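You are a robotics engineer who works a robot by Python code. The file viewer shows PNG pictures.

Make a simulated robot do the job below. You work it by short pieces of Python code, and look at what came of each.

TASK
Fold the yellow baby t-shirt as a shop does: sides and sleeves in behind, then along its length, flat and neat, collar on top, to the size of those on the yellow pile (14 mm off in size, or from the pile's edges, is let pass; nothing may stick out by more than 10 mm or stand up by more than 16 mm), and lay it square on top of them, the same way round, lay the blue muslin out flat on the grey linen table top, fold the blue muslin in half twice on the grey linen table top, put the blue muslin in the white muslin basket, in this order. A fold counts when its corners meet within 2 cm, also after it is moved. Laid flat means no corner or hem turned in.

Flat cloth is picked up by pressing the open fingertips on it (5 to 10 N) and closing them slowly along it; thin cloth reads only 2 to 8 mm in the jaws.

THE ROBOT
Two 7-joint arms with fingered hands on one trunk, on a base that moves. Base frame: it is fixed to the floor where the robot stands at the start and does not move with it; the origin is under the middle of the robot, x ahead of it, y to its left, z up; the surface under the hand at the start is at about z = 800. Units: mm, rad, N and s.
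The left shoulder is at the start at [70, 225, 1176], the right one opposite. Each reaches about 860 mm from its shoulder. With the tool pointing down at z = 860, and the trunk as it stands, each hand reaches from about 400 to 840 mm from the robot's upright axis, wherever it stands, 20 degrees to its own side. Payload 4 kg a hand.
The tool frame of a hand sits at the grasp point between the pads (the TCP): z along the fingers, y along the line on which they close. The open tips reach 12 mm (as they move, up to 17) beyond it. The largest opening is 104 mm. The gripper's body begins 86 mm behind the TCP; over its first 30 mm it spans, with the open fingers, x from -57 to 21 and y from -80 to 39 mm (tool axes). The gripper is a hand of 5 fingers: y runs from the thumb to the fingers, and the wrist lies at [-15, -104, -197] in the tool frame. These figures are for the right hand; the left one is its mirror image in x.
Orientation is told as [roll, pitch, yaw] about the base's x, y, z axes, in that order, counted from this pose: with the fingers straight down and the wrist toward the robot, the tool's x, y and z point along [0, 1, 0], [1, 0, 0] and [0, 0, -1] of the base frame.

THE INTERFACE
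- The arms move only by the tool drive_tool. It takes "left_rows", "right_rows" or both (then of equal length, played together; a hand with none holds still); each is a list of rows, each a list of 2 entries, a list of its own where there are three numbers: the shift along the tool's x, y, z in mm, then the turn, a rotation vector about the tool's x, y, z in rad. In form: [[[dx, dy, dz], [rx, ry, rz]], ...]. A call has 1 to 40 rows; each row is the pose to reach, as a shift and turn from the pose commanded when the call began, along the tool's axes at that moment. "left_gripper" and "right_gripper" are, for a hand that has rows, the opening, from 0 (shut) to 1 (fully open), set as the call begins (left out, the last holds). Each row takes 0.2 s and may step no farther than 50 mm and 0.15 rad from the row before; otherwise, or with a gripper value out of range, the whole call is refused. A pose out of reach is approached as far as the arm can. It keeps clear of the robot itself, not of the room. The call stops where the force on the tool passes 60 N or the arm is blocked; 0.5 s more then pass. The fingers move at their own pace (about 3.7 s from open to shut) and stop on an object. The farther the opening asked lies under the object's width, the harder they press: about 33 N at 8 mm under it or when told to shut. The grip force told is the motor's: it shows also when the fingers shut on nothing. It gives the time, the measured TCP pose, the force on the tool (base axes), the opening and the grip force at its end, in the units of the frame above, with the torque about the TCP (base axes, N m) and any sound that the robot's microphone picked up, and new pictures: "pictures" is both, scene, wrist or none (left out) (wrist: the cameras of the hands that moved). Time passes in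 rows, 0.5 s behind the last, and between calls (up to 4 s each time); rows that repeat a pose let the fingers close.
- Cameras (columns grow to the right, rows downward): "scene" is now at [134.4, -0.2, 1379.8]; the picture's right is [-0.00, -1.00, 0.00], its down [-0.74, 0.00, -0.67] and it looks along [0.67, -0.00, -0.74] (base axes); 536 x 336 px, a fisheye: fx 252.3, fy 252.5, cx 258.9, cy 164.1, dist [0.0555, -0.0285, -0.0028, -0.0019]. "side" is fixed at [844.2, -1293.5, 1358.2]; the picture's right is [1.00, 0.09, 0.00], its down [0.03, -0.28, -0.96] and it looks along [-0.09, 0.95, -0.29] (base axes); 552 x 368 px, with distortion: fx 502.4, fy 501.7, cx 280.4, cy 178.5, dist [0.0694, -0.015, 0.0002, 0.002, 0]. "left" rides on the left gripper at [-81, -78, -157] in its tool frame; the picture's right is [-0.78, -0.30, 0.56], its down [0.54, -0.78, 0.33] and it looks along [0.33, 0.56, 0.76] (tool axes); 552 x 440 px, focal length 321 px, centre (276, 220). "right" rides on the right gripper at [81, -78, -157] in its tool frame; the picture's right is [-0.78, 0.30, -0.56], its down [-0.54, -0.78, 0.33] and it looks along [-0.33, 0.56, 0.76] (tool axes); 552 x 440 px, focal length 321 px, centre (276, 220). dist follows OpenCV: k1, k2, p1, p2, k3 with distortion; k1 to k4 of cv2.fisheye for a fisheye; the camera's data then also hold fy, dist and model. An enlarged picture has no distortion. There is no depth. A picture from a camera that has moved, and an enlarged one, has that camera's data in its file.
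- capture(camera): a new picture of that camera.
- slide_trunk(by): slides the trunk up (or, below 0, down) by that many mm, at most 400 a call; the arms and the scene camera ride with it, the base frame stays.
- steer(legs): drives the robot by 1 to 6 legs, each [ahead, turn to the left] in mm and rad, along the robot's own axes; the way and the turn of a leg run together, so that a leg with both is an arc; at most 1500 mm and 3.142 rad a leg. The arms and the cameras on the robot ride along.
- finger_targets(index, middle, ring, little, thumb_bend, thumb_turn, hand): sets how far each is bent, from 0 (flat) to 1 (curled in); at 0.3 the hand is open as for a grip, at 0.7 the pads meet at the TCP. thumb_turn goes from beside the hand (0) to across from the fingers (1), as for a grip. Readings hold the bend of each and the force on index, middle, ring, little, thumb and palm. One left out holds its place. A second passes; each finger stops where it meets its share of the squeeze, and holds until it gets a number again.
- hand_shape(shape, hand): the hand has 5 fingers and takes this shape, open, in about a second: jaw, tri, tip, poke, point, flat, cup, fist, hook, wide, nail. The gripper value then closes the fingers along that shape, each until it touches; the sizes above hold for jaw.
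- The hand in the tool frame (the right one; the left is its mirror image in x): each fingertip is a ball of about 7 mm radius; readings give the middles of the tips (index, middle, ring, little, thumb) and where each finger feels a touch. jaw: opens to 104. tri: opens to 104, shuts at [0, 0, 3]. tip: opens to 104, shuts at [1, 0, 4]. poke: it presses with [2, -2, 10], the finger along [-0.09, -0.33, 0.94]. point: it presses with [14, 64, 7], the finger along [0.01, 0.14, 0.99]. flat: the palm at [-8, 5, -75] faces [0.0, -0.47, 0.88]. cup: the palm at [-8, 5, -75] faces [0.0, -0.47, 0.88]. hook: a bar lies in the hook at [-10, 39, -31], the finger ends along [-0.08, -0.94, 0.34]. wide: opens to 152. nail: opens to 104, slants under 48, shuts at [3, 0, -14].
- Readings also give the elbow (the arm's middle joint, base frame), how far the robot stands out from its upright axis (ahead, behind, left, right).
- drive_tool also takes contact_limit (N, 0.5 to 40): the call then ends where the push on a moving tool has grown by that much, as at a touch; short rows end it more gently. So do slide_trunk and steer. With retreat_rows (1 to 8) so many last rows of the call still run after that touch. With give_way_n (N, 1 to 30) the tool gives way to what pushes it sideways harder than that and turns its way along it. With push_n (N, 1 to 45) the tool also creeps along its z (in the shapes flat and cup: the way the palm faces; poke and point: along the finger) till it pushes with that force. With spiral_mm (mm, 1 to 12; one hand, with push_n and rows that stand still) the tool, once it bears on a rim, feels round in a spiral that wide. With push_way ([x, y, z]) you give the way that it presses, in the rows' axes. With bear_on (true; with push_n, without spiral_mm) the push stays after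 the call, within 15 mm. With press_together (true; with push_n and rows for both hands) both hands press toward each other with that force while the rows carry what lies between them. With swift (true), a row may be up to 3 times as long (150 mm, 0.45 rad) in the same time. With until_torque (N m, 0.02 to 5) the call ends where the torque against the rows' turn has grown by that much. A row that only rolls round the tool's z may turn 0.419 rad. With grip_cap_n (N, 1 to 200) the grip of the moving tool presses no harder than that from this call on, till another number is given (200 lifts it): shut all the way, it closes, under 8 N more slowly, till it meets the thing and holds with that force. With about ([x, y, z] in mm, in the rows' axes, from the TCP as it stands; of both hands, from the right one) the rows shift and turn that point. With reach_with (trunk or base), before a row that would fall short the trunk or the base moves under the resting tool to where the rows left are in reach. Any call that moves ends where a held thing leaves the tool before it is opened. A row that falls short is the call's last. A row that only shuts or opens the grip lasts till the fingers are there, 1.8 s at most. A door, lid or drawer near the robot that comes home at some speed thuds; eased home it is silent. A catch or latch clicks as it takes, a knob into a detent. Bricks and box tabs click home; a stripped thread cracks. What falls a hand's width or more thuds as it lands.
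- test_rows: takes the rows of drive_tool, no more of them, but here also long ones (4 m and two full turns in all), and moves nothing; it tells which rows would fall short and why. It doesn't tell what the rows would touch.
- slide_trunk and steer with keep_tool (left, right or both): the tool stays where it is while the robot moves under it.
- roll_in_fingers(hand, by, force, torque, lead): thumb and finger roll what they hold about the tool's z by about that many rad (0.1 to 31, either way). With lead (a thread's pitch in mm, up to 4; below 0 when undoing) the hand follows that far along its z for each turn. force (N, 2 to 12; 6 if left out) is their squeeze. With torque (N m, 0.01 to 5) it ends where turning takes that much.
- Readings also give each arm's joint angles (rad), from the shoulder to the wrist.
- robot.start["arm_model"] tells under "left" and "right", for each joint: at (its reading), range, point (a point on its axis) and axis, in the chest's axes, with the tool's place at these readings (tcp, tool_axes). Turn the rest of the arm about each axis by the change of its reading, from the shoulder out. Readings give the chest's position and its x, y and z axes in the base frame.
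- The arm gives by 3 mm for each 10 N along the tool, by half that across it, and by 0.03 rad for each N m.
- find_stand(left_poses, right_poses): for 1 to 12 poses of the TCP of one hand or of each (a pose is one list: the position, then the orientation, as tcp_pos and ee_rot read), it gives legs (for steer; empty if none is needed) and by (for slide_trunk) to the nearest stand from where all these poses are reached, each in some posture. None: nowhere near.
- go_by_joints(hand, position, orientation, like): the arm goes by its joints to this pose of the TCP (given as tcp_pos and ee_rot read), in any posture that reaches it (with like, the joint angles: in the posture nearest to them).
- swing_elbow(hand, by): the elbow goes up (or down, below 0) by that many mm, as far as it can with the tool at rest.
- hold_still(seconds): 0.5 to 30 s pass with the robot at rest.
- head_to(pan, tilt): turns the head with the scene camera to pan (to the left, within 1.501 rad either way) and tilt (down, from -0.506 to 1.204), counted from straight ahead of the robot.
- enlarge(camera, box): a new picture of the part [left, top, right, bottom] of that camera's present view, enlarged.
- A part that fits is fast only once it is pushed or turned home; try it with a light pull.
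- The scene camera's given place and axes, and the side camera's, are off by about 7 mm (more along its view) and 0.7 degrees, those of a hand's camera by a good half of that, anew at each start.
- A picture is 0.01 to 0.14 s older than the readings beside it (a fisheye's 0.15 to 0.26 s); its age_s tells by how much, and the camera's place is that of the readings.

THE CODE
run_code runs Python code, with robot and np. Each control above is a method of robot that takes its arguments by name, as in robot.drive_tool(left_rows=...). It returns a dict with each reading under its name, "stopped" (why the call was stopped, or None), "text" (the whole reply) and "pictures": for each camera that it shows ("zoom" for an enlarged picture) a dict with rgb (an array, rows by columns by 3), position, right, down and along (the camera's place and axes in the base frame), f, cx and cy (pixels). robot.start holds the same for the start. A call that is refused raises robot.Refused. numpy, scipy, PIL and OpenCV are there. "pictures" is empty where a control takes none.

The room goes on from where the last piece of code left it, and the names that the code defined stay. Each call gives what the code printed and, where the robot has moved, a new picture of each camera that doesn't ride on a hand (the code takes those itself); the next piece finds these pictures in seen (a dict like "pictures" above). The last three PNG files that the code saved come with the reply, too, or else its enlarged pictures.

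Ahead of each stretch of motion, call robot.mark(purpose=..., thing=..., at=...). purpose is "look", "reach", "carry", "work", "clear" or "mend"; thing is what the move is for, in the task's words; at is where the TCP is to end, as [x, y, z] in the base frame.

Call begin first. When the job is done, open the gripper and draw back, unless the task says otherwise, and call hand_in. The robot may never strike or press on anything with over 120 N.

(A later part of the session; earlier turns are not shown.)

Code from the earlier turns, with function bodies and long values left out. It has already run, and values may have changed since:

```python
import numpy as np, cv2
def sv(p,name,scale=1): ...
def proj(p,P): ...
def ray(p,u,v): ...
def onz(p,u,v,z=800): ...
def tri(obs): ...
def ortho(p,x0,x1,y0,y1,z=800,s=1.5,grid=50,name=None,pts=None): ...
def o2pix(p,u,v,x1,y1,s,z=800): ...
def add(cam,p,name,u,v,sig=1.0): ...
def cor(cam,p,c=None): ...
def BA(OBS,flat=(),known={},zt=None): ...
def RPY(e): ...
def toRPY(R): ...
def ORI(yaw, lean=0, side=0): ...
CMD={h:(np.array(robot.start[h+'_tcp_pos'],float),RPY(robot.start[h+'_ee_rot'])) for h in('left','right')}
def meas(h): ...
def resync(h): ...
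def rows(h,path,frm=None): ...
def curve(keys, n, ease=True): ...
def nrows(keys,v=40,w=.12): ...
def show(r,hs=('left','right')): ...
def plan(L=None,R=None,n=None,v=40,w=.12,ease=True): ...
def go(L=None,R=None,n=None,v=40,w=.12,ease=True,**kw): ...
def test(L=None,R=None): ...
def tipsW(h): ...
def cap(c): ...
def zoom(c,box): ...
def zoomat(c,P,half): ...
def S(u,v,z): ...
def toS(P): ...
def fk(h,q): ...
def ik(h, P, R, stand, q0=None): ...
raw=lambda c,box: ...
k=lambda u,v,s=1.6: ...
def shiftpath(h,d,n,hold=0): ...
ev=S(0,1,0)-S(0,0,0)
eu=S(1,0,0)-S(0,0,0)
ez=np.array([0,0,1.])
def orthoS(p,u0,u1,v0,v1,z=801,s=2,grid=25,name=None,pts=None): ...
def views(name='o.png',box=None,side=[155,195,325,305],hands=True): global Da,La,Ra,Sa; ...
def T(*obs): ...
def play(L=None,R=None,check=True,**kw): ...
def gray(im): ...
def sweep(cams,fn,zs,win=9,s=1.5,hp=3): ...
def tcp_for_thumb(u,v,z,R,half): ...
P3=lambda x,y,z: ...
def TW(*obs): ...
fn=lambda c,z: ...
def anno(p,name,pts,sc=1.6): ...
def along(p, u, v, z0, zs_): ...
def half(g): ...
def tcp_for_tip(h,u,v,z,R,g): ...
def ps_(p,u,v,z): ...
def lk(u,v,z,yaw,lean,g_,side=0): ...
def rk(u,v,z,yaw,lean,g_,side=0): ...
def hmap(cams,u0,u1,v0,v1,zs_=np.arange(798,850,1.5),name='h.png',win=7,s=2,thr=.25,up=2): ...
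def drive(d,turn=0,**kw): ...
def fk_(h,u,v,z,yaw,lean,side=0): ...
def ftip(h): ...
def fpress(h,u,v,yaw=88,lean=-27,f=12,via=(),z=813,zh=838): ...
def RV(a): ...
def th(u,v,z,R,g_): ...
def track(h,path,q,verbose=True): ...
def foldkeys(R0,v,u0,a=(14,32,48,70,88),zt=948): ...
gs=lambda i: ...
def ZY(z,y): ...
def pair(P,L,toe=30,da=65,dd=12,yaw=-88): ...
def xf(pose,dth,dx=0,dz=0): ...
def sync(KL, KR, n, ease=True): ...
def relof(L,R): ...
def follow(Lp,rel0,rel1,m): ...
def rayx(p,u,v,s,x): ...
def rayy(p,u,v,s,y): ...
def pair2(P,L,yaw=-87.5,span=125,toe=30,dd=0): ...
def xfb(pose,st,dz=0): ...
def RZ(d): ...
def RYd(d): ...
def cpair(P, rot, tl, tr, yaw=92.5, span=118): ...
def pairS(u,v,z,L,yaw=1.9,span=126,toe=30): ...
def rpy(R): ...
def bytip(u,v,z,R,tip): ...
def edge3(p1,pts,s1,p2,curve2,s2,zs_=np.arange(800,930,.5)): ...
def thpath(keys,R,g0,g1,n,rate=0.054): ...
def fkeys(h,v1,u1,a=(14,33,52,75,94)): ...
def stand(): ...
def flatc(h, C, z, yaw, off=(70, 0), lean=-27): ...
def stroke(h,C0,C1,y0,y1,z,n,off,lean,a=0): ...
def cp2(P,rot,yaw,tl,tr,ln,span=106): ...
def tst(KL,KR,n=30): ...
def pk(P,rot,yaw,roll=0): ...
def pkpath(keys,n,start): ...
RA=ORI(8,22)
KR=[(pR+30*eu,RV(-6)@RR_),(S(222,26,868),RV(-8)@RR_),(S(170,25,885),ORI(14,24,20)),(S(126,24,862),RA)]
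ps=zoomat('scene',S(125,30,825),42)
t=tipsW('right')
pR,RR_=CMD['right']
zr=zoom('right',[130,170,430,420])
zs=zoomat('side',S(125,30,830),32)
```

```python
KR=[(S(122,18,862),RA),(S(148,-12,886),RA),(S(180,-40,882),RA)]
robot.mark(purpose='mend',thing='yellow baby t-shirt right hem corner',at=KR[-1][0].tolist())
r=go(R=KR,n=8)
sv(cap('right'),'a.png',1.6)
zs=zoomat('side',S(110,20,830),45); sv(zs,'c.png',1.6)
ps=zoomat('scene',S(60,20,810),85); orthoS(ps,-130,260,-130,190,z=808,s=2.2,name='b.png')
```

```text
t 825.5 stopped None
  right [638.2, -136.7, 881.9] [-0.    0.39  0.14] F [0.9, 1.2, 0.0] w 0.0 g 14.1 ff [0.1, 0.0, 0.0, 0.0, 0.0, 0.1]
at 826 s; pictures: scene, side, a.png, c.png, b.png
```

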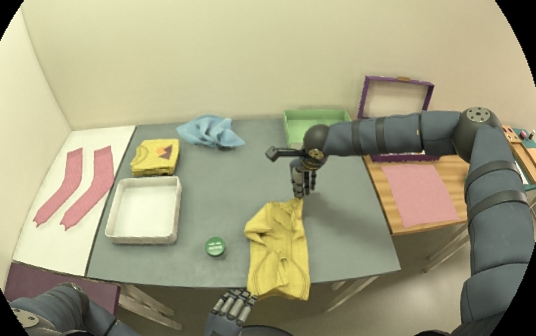

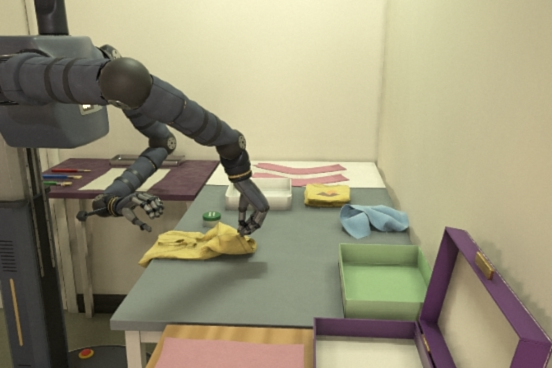

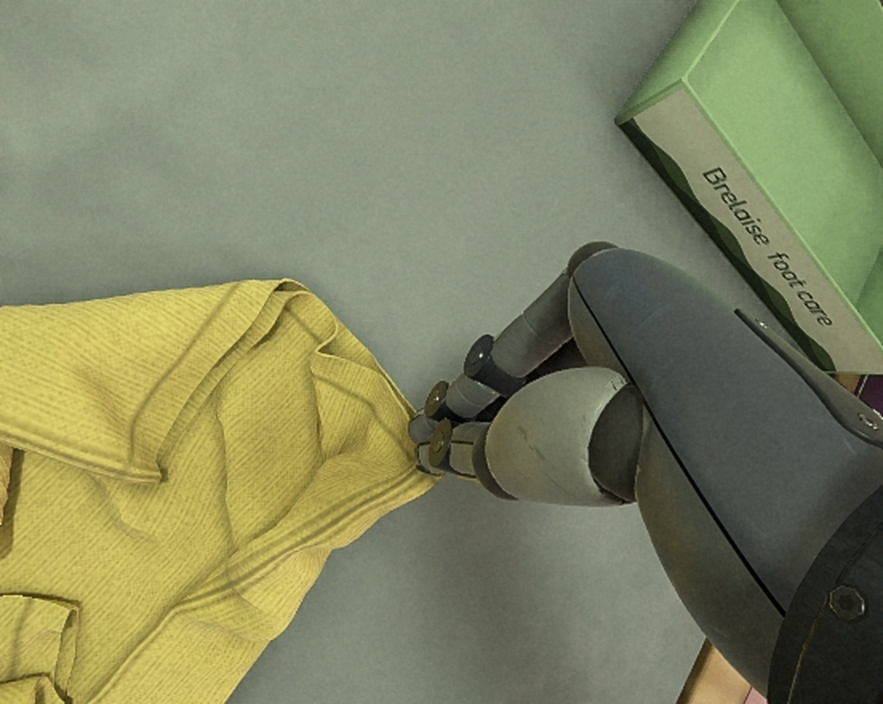

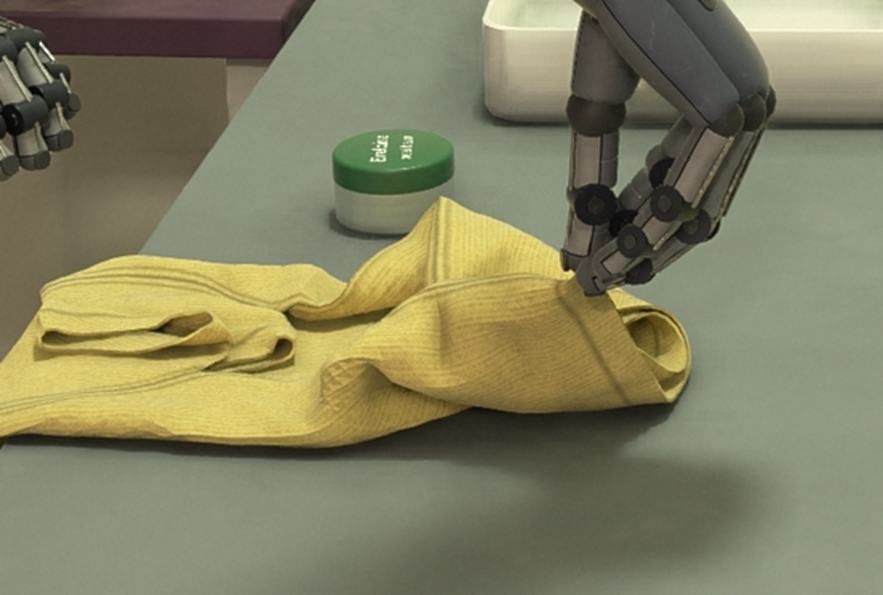

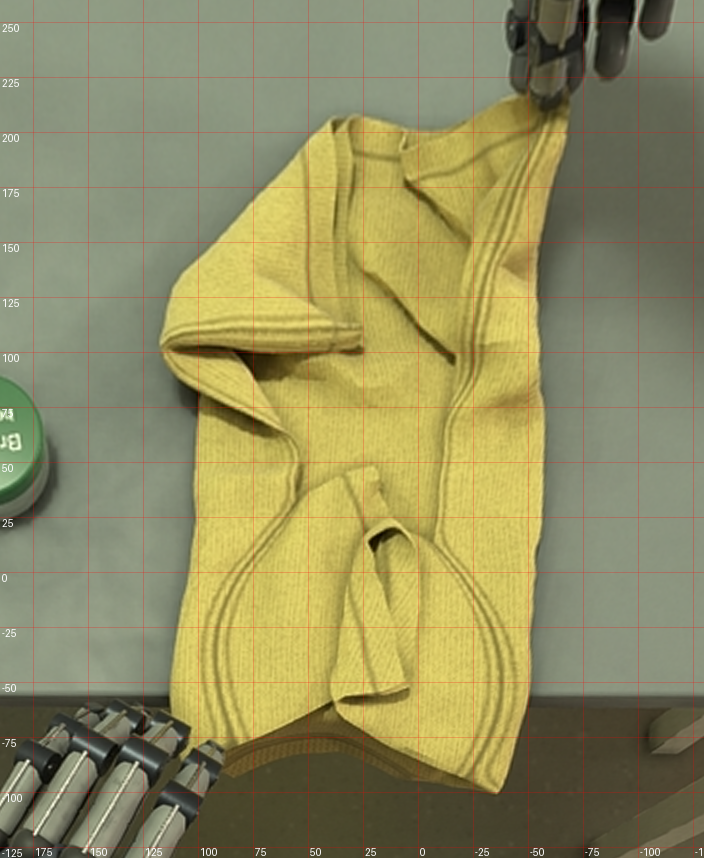

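```python
zr=zoom('right',[0,170,220,400]); ps=zoomat('scene',S(125,30,825),42)
LA=ORI(-82,24)
KL=[(S(-70,130,885),ORI(-42,-42)),(S(30,95,900),ORI(-65,-8)),(S(108,36,862),LA)]
pp=plan(L=KL); t=test(**pp)
sv(zr,'a.png',1.8); sv(ps,'b.png',1.7)
```

```text
every row is in reach
left fingertips at the last pose, as now bent (base frame): [[561.0, -84.0, 848.0], [578.0, -81.0, 848.0], [595.0, -81.0, 851.0], [611.0, -85.0, 862.0], [561.0, -39.0, 869.0]]
at 826 s; pictures: scene, side, a.png, b.png
```

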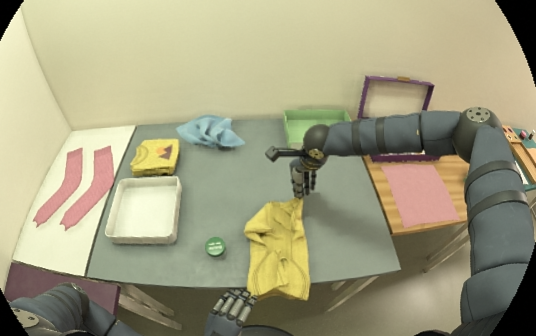

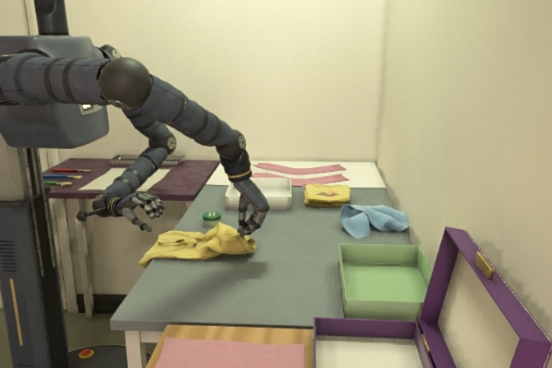

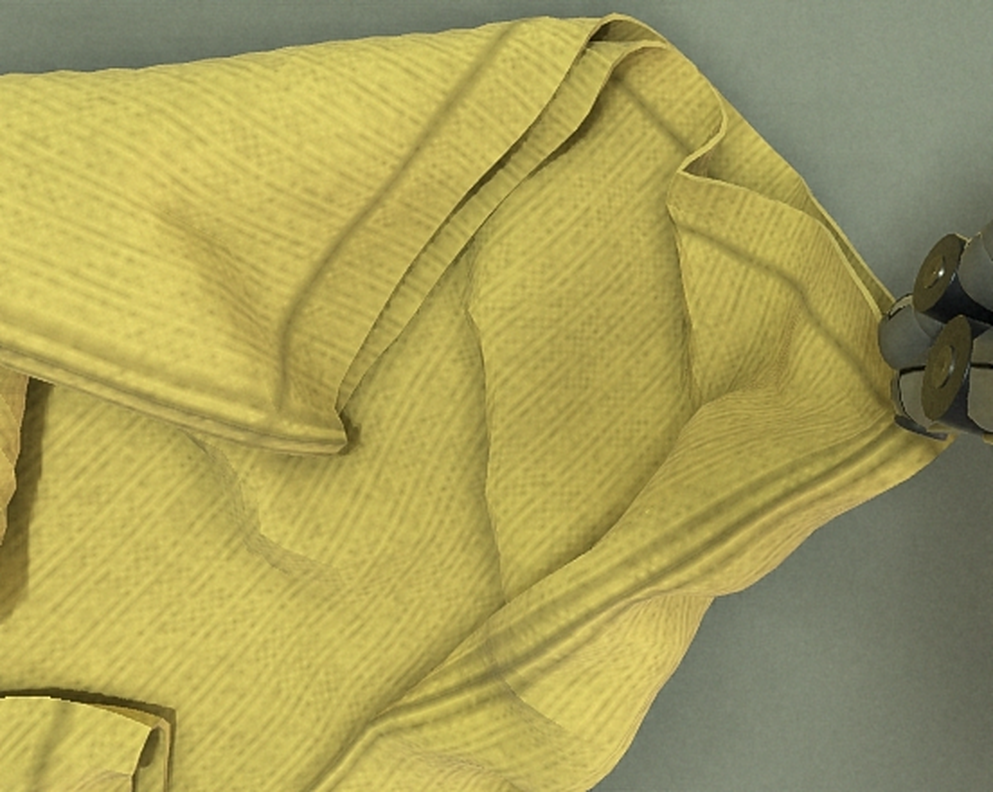

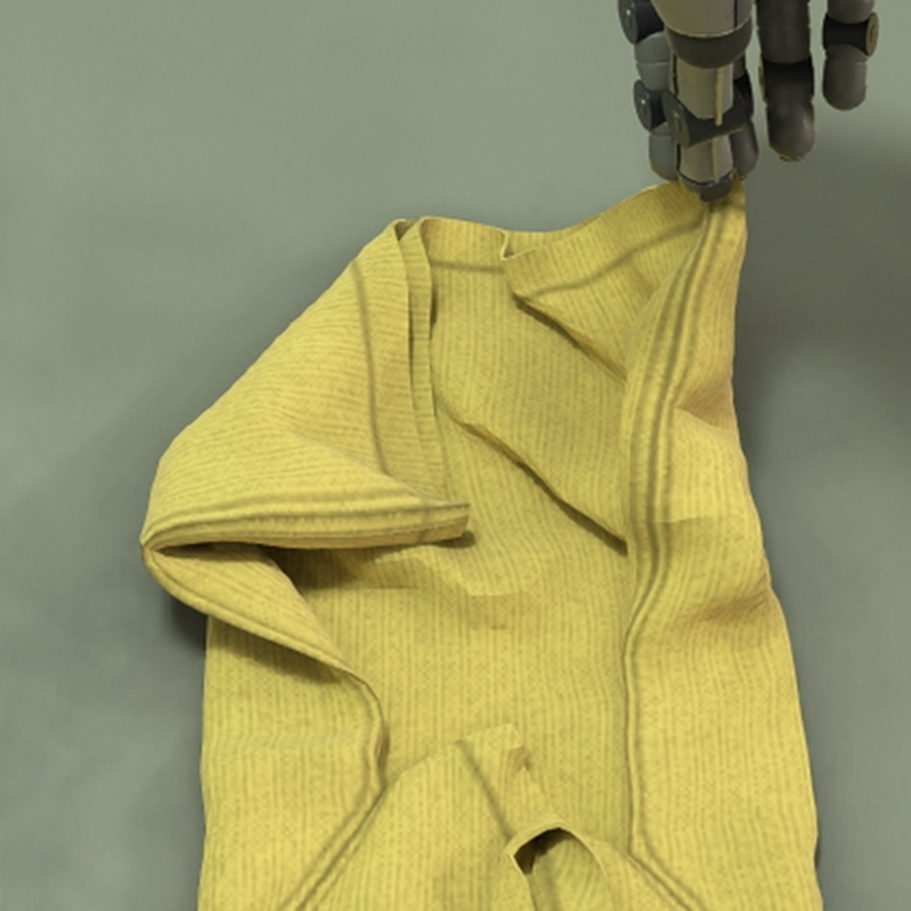

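```python
print('tip',T((ps,468,507,1.7),(zr,342,425,1.8)),T((ps,466,532,1.7),(zr,343,452,1.8)),'stitch',T((ps,392,483,1.7),(zr,280,402,1.8)))
LA=ORI(-24,-12)
KL=[(S(-70,105,872),ORI(-32,-50)),(S(30,70,885),ORI(-27,-28)),(S(103,47,850),LA)]
robot.mark(purpose='mend',thing='yellow baby t-shirt left hem corner',at=KL[-1][0].tolist())
r=go(L=KL,lg=.25)
zl=zoom('left',[170,190,420,400]); sv(zl,'a.png',1.8); zr=zoom('right',[0,170,220,400]); sv(zr,'b.png',1.8)
t=tipsW('left'); print(np.c_[toS(t),t[:,2]].round(0))
```

```text
tip (array([107.4,  27.1, 813.8]), array([1., 1.])) (array([102.4,  25.5, 808.7]), array([1.2, 1.2])) stitch (array([108.4,  43.4, 826.6]), array([4.1, 4.1]))
t 828.1 stopped None
  left [559.0, -52.8, 849.2] [-0.   -0.21 -0.42] F [-0.2, -0.2, 1.4] w 24.5 g 0.2 ff [0.0, 0.1, 0.0, 0.0, 0.1, 0.0]
[[120.  32. 849.]
 [128.  47. 850.]
 [134.  62. 854.]
 [141.  77. 866.]
 [ 86.  55. 842.]]
at 828 s; pictures: scene, side, a.png, b.png
```

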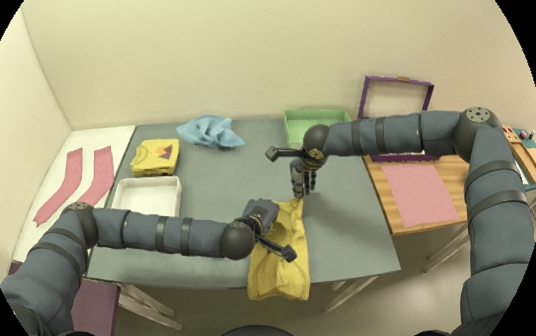

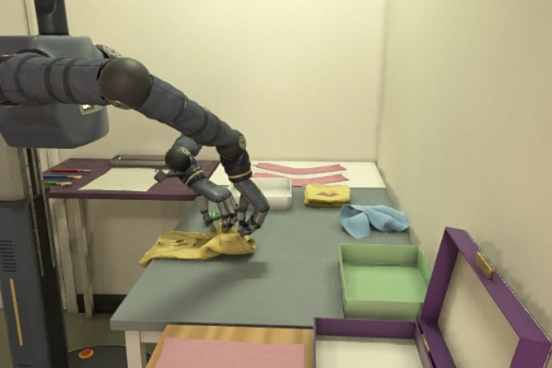

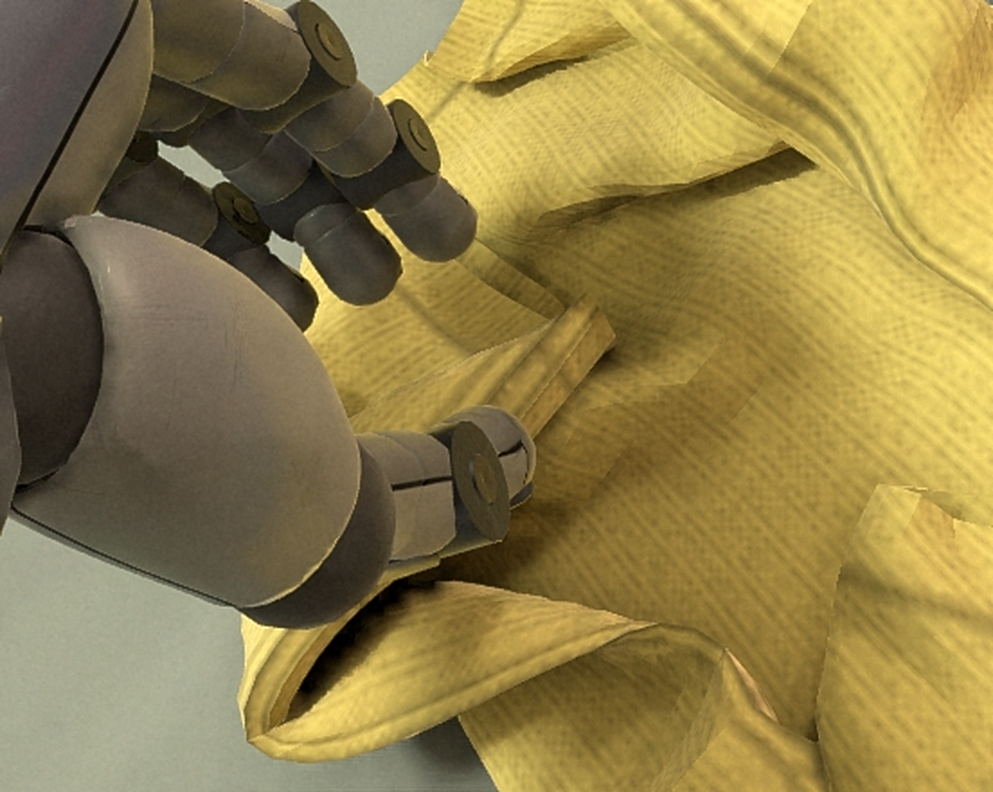

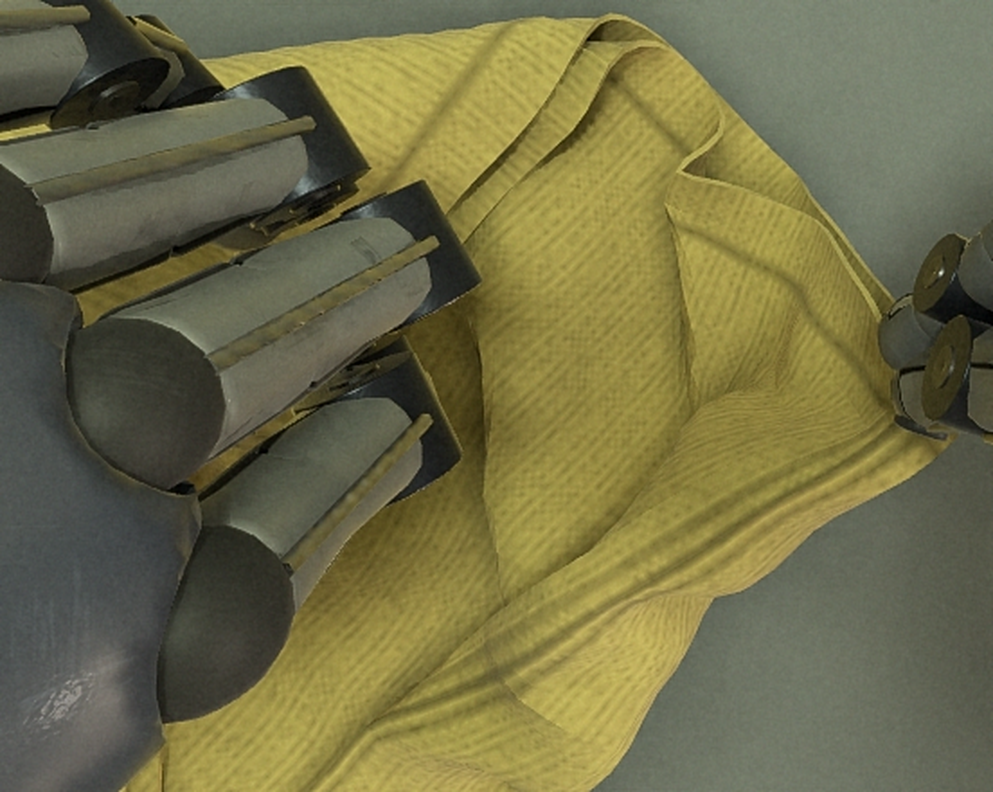

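```python
r=play(L=shiftpath('left',-26*ez-3*ev-1*eu,4))
r=play(L=shiftpath('left',1*eu-1*ez,4,3),lg=0,grip_cap_n=14)
if r['left_grasp_force']>8:
    r=go(L=[(S(108,60,856),LA),(S(132,88,884),ORI(-12,2))],n=6)
sv(cap('left'),'a.png',1.6)
zs=zoomat('side',S(110,20,830),45); sv(zs,'c.png',1.6)
ps=zoomat('scene',S(60,20,810),85); orthoS(ps,-130,260,-130,190,z=808,s=2.2,name='b.png')
```

```text
t 829.3 stopped None
  left [558.2, -55.1, 823.1] [ 0.   -0.21 -0.42] F [1.2, -0.3, 2.1] w 24.5 g 0.1 ff [0.0, 0.1, 0.0, 0.1, 0.1, 0.0]
t 832.1 stopped None
  left [559.4, -55.0, 822.2] [ 0.   -0.21 -0.42] F [0.9, -0.1, 1.9] w 0.0 g 13.9 ff [0.0, 0.1, 0.0, 0.1, 0.0, 0.0]
t 834.0 stopped None
  left [587.3, -9.8, 883.1] [ 0.    0.03 -0.21] F [0.3, -0.9, 0.5] w 0.0 g 14.3 ff [0.0, 0.0, 0.0, 0.2, 0.1, 0.1]
at 834 s; pictures: scene, side, a.png, c.png, b.png
```

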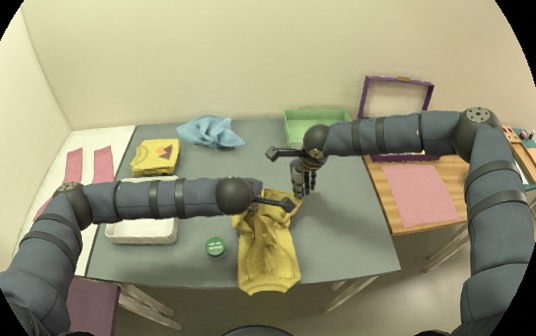

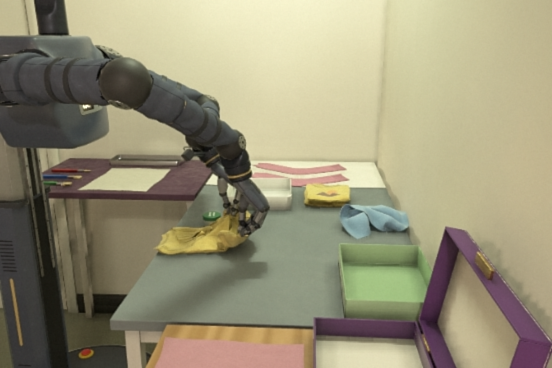

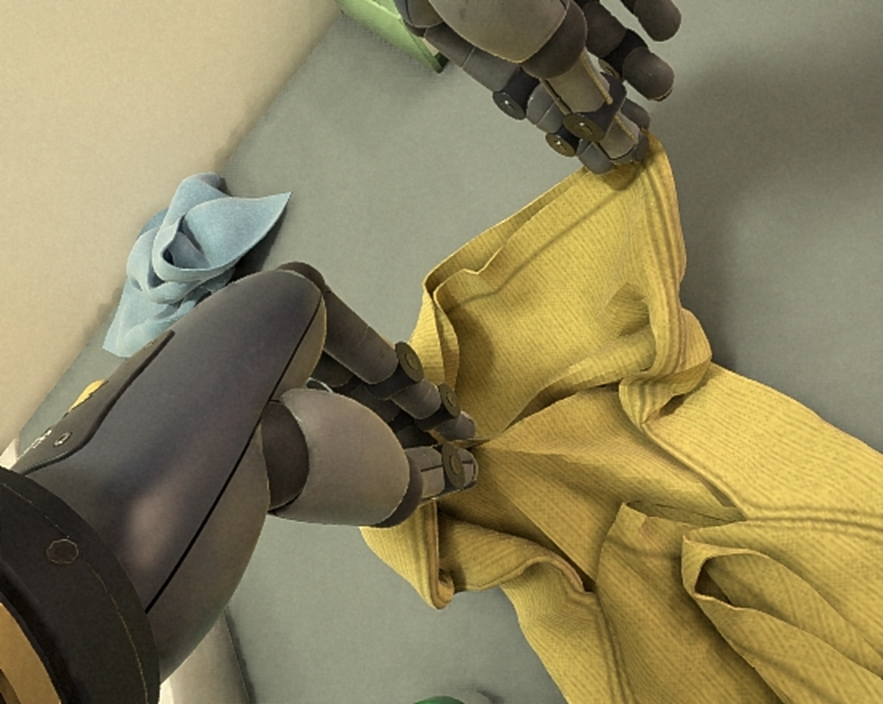

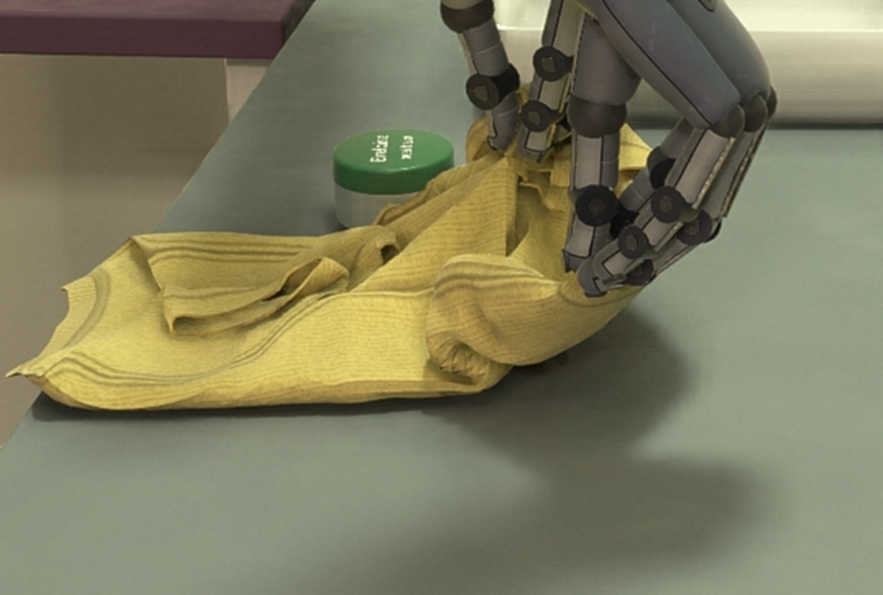

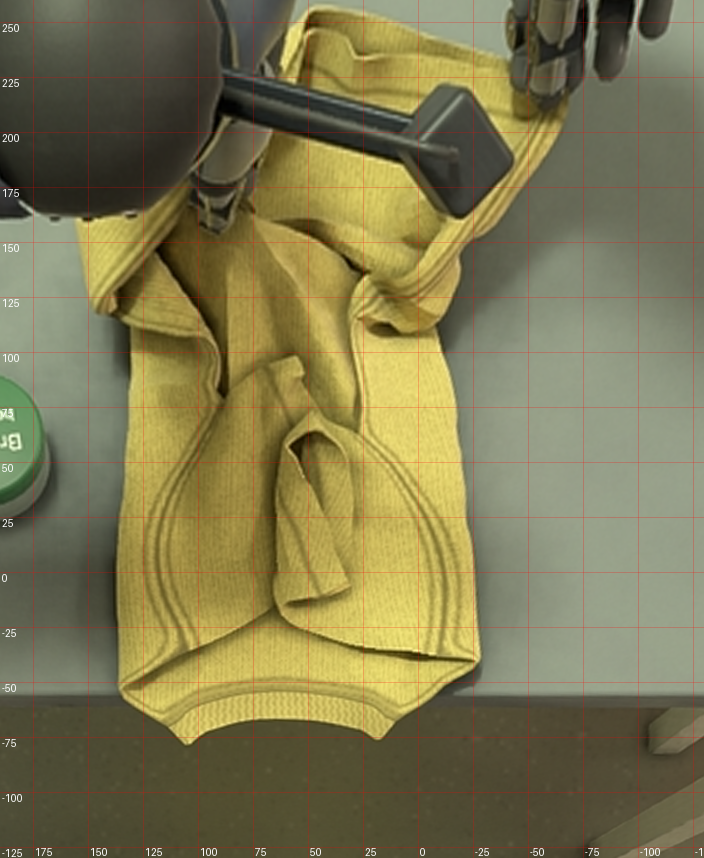

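```python
r=go(L=[(S(136,90,888),ORI(-18,-48))],n=8)
r=play(L=shiftpath('left',[0,0,4],3),lg=.16)
zl=zoom('left',[170,190,420,400]); sv(zl,'a.png',1.8); sv(cap('right'),'b.png',1.6)
zs=zoomat('side',S(110,50,840),45); sv(zs,'c.png',1.6)
```

```text
t 836.3 stopped None
  left [590.7, -8.1, 886.9] [ 0.   -0.84 -0.32] F [-0.1, -0.8, 2.4] w 0.0 g 14.0 ff [0.0, 0.1, 0.1, 0.0, 0.1, 0.0]
t 837.6 stopped None
  left [591.2, -8.4, 891.3] [ 0.   -0.84 -0.32] F [0.0, -0.4, 1.8] w 18.9 g 0.0 ff [0.0, 0.1, 0.0, 0.0, 0.1, 0.0]
at 838 s; pictures: scene, side, a.png, b.png, c.png
```

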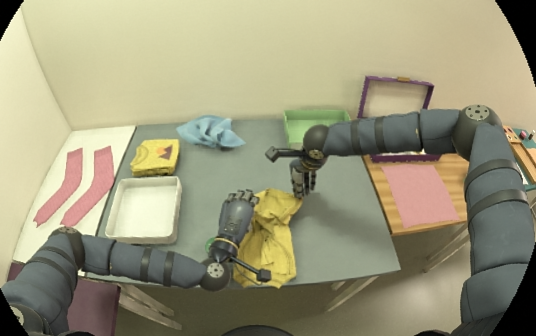

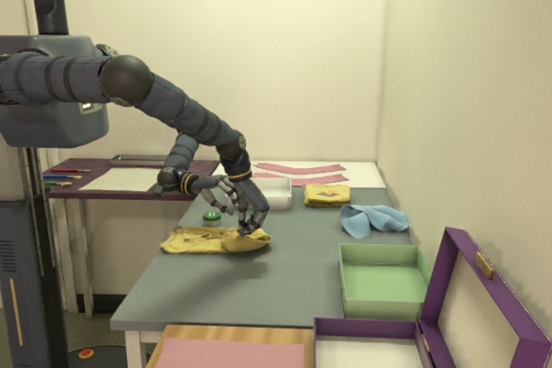

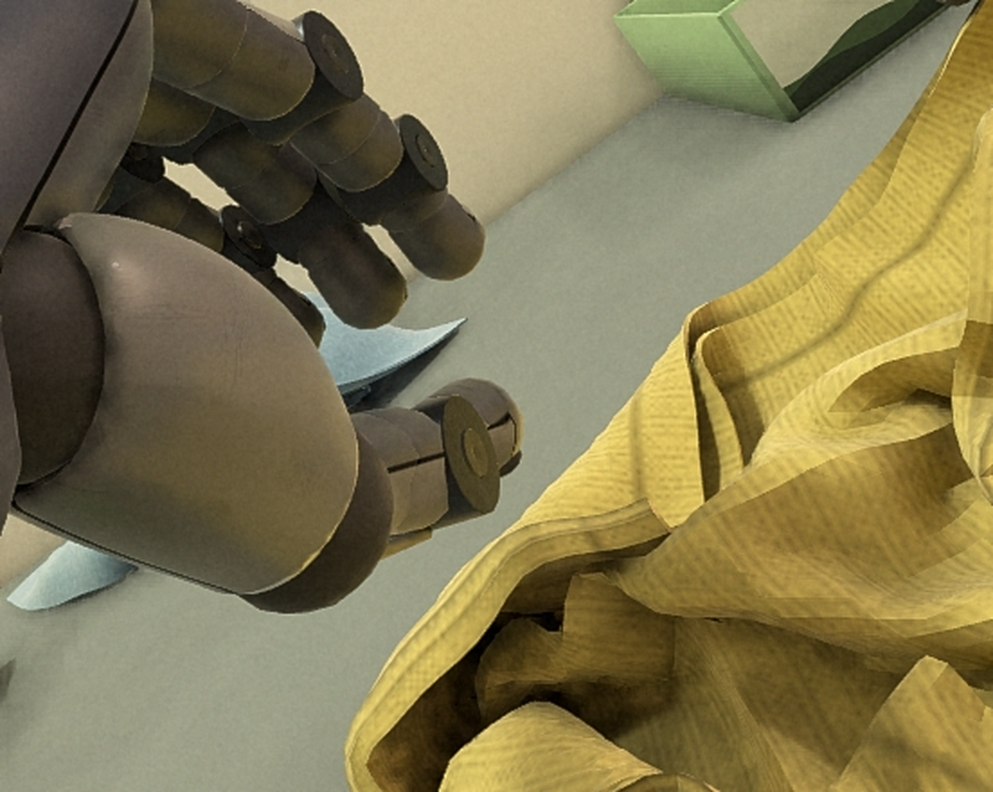

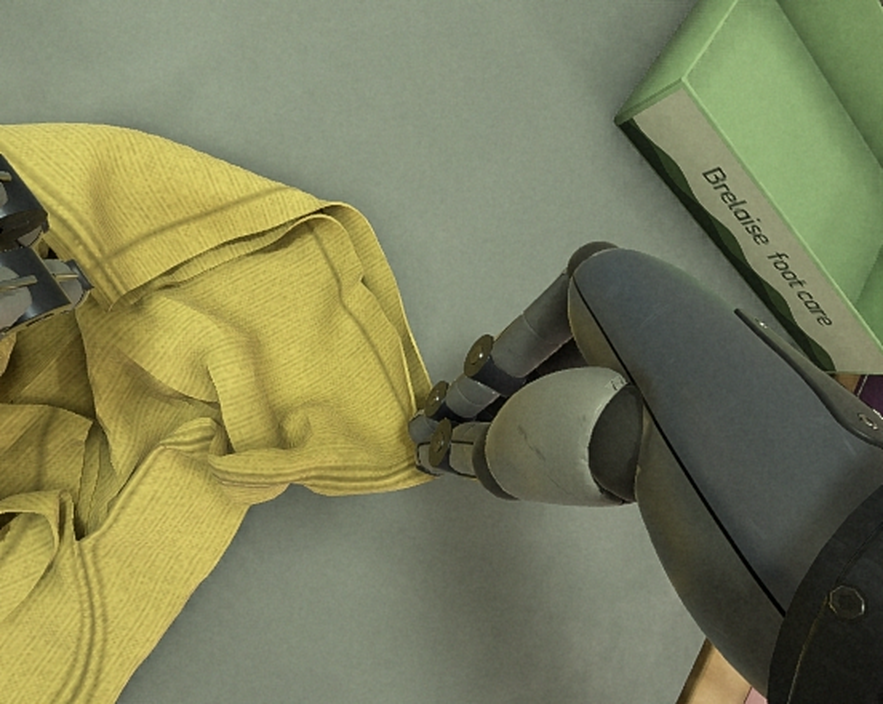

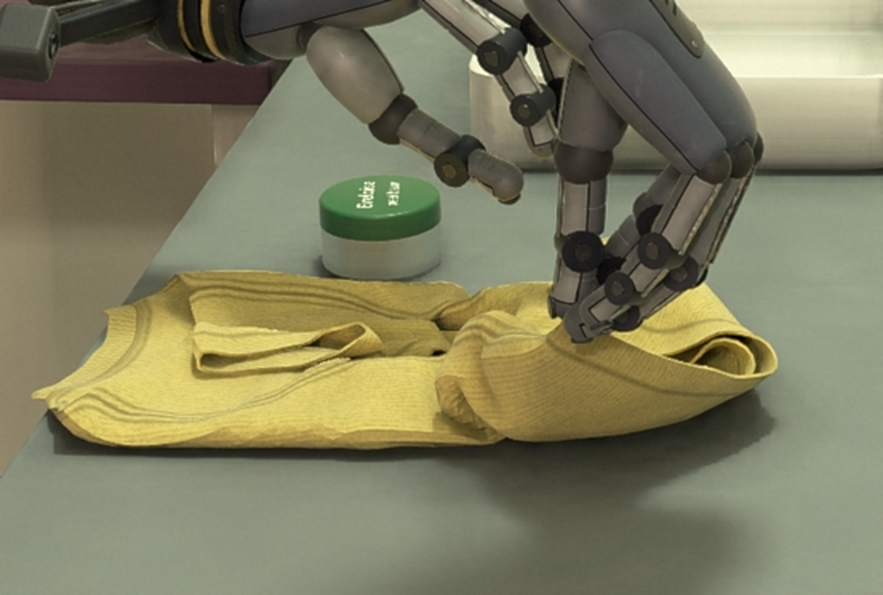

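```python
zr=zoom('right',[0,70,220,270]); sv(zr,'b.png',1.8); ps=zoomat('scene',S(165,80,825),48); sv(ps,'c.png',1.6)
```

```text
at 838 s; pictures: b.png, c.png
```

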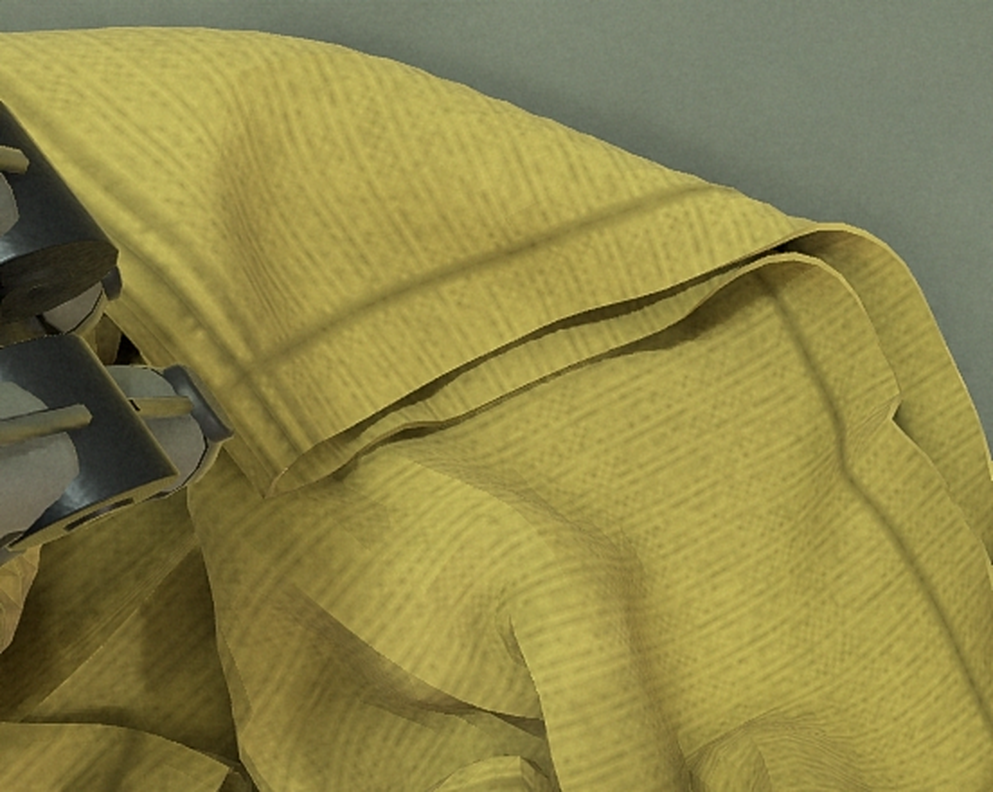

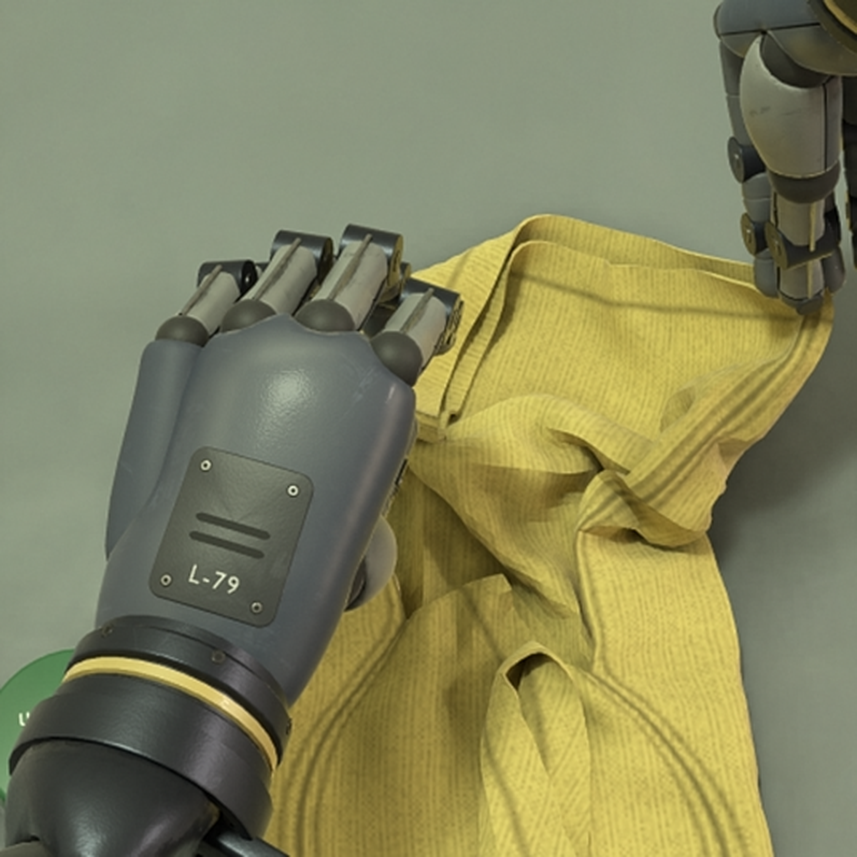

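```python
print('tip',T((ps,443,440,1.6),(zr,265,497,1.8)),T((zl,672,530,1.8),(zr,265,497,1.8)))
print('stitch',T((zl,648,500,1.8),(zr,250,365,1.8)))
edge3(zl,[(620,515),(570,528),(520,548),(470,585),(410,650),(358,730)],1.8,zr,[(280,470),(235,395),(180,325),(120,255),(50,180),(0,130),(-80,60)],1.8,np.arange(800,880,.5))
edge3(zl,[(620,548),(560,560),(520,585)],1.8,zr,[(262,495),(200,420),(140,350),(105,315),(0,200)],1.8,np.arange(800,880,.5))
print([toS(onz(zl,*k(u,v,1.8),z)).round().tolist() for u,v,z in[(590,575,815),(540,705,825),(600,640,812)]])
```

```text
tip (array([147.9,  78. , 833.2]), array([0.7, 0.7])) (array([148. ,  78.1, 833.2]), array([0.5, 0.5]))
stitch (array([161.7,  84.9, 835.5]), array([6.7, 6.7]))
(620, 515) [155.  84. 838.] 1.2
(570, 528) [158.  93. 840.] 1.2
(520, 548) [162. 103. 841.] 1.8
(470, 585) [165. 115. 840.] 0.7
(410, 650) [167. 133. 836.] 1.7
(358, 730) [169. 151. 828.] 7.8
(620, 548) [151.  87. 835.] 0.7
(560, 560) [154.  97. 838.] 0.8
(520, 585) [156. 106. 838.] 2.0
[[189.0, 99.0], [142.0, 114.0], [171.0, 103.0]]
at 838 s; pictures: none, as the robot has not moved
```

```python
LB=ORI(-14,-50); g=.36
PL=[th(130,99,850,LB,.3),th(140,99,831,LB,g),th(164,98,827,LB,g),th(170,99,838,LB,g),th(174,101,852,LB,g)]
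r=go(L=PL,n=11,lg=g)
zl=zoom('left',[170,190,420,400]); sv(zl,'a.png',1.8); zr=zoom('right',[0,50,220,250]); sv(zr,'b.png',1.8)
```

```text
t 840.5 stopped None
  left [643.1, 0.7, 873.1] [ 0.01 -0.87 -0.25] F [-0.7, -1.3, 1.6] w 38.1 g 0.1 ff [0.1, 0.0, 0.0, 0.0, 0.1, 0.1]
at 841 s; pictures: scene, side, a.png, b.png
```

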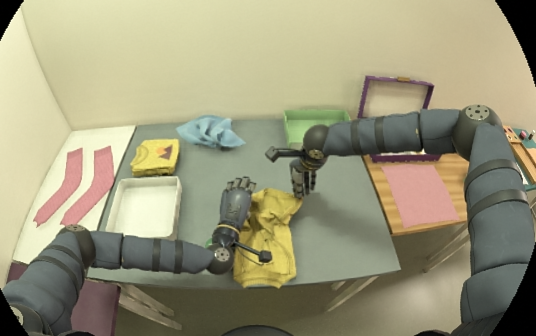

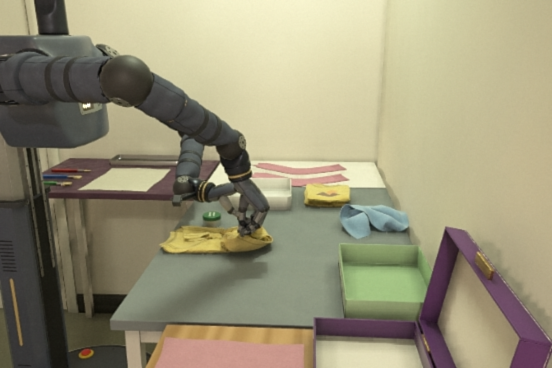

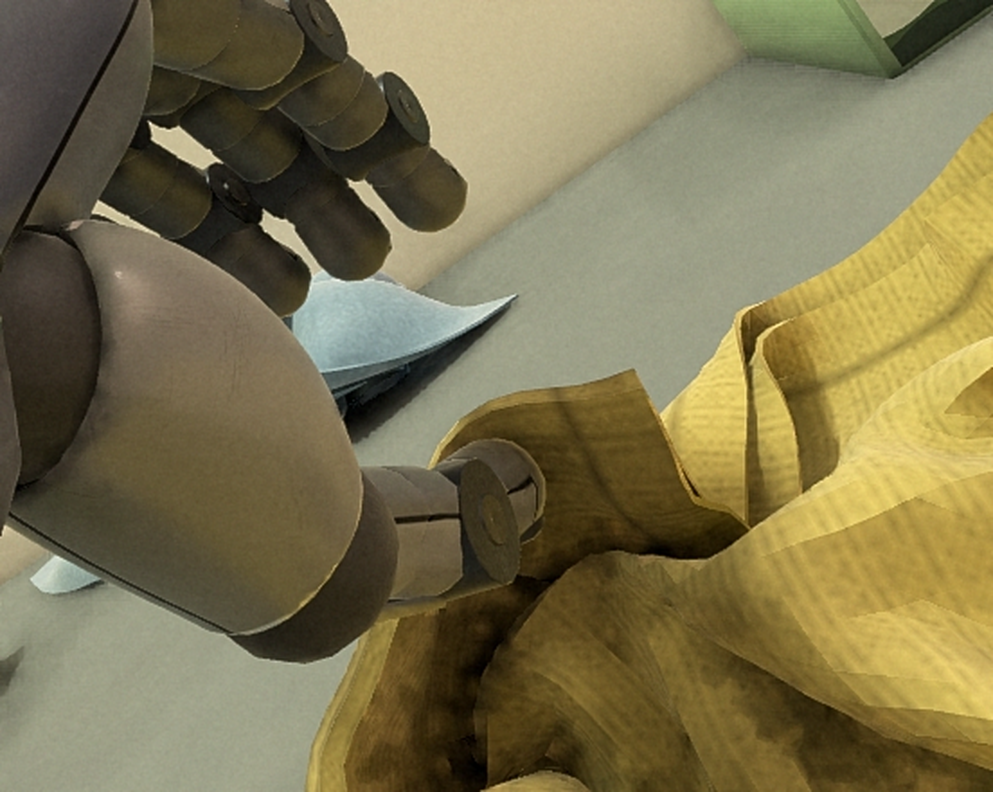

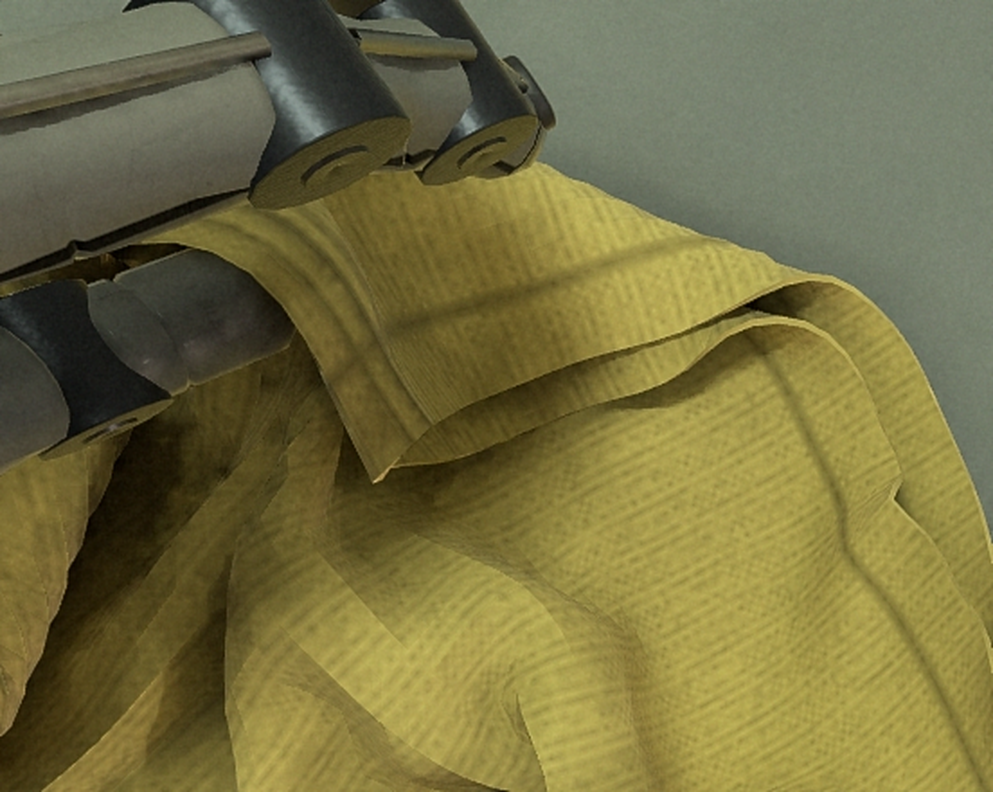

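```python
r=play(L=shiftpath('left',-3*eu-8*ez-3*ev,4,4),lg=0,grip_cap_n=14)
zl=zoom('left',[170,190,420,400]); sv(zl,'a.png',1.8)
```

```text
t 842.6 stopped None
  left [640.0, -2.4, 865.6] [ 0.01 -0.87 -0.25] F [-0.9, -0.2, 2.6] w 0.0 g 3.0 ff [0.0, 0.0, 0.0, 0.1, 0.1, 0.0]
at 843 s; pictures: scene, side, a.png
```

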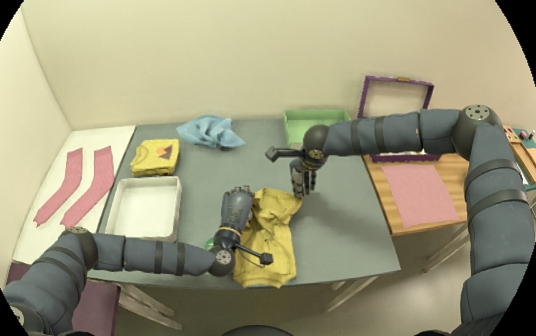

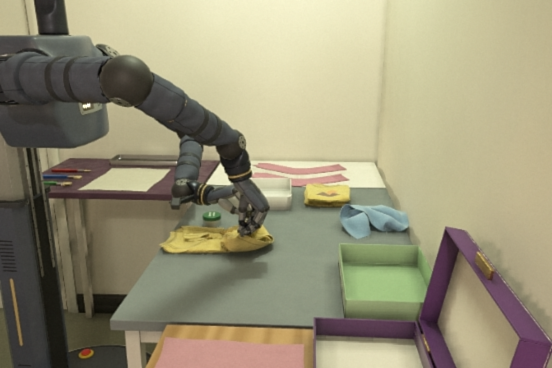

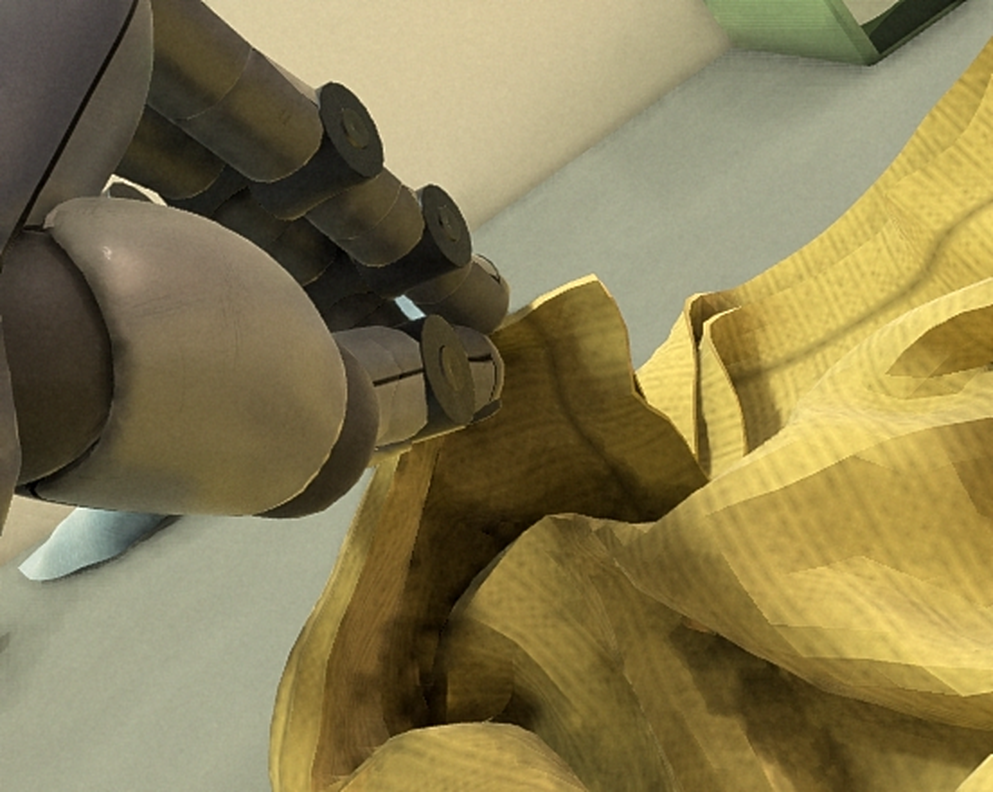

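```python
t=tipsW('left'); tu,tv=toS(t[4]); tz=t[4][2]; print(tu,tv,tz)
LB2=ORI(-14,-38)
r=play(L=thpath([(tu,tv,tz),(tu-1,tv,tz-1)],LB,0.0,.27,5),lg=.27)
r=go(L=[th(tu+8,tv-5,tz-13,LB2,.27)],n=4)
zl=zoom('left',[170,190,420,400]); sv(zl,'a.png',1.8); zr=zoom('right',[0,50,220,250]); sv(zr,'b.png',1.8)
```

```text
184.3293971223172 96.12980626259939 856.0013090297629
t 844.6 stopped None
  left [649.2, -3.3, 872.6] [ 0.01 -0.87 -0.25] F [-1.5, -1.4, 1.4] w 26.2 g 0.1 ff [0.0, 0.0, 0.0, 0.0, 0.0, 0.0]
t 845.9 stopped None
  left [661.4, -8.8, 858.1] [-0.01 -0.66 -0.24] F [-0.6, -1.1, 2.2] w 26.6 g 0.0 ff [0.0, 0.0, 0.1, 0.0, 0.0, 0.1]
at 846 s; pictures: scene, side, a.png, b.png
```

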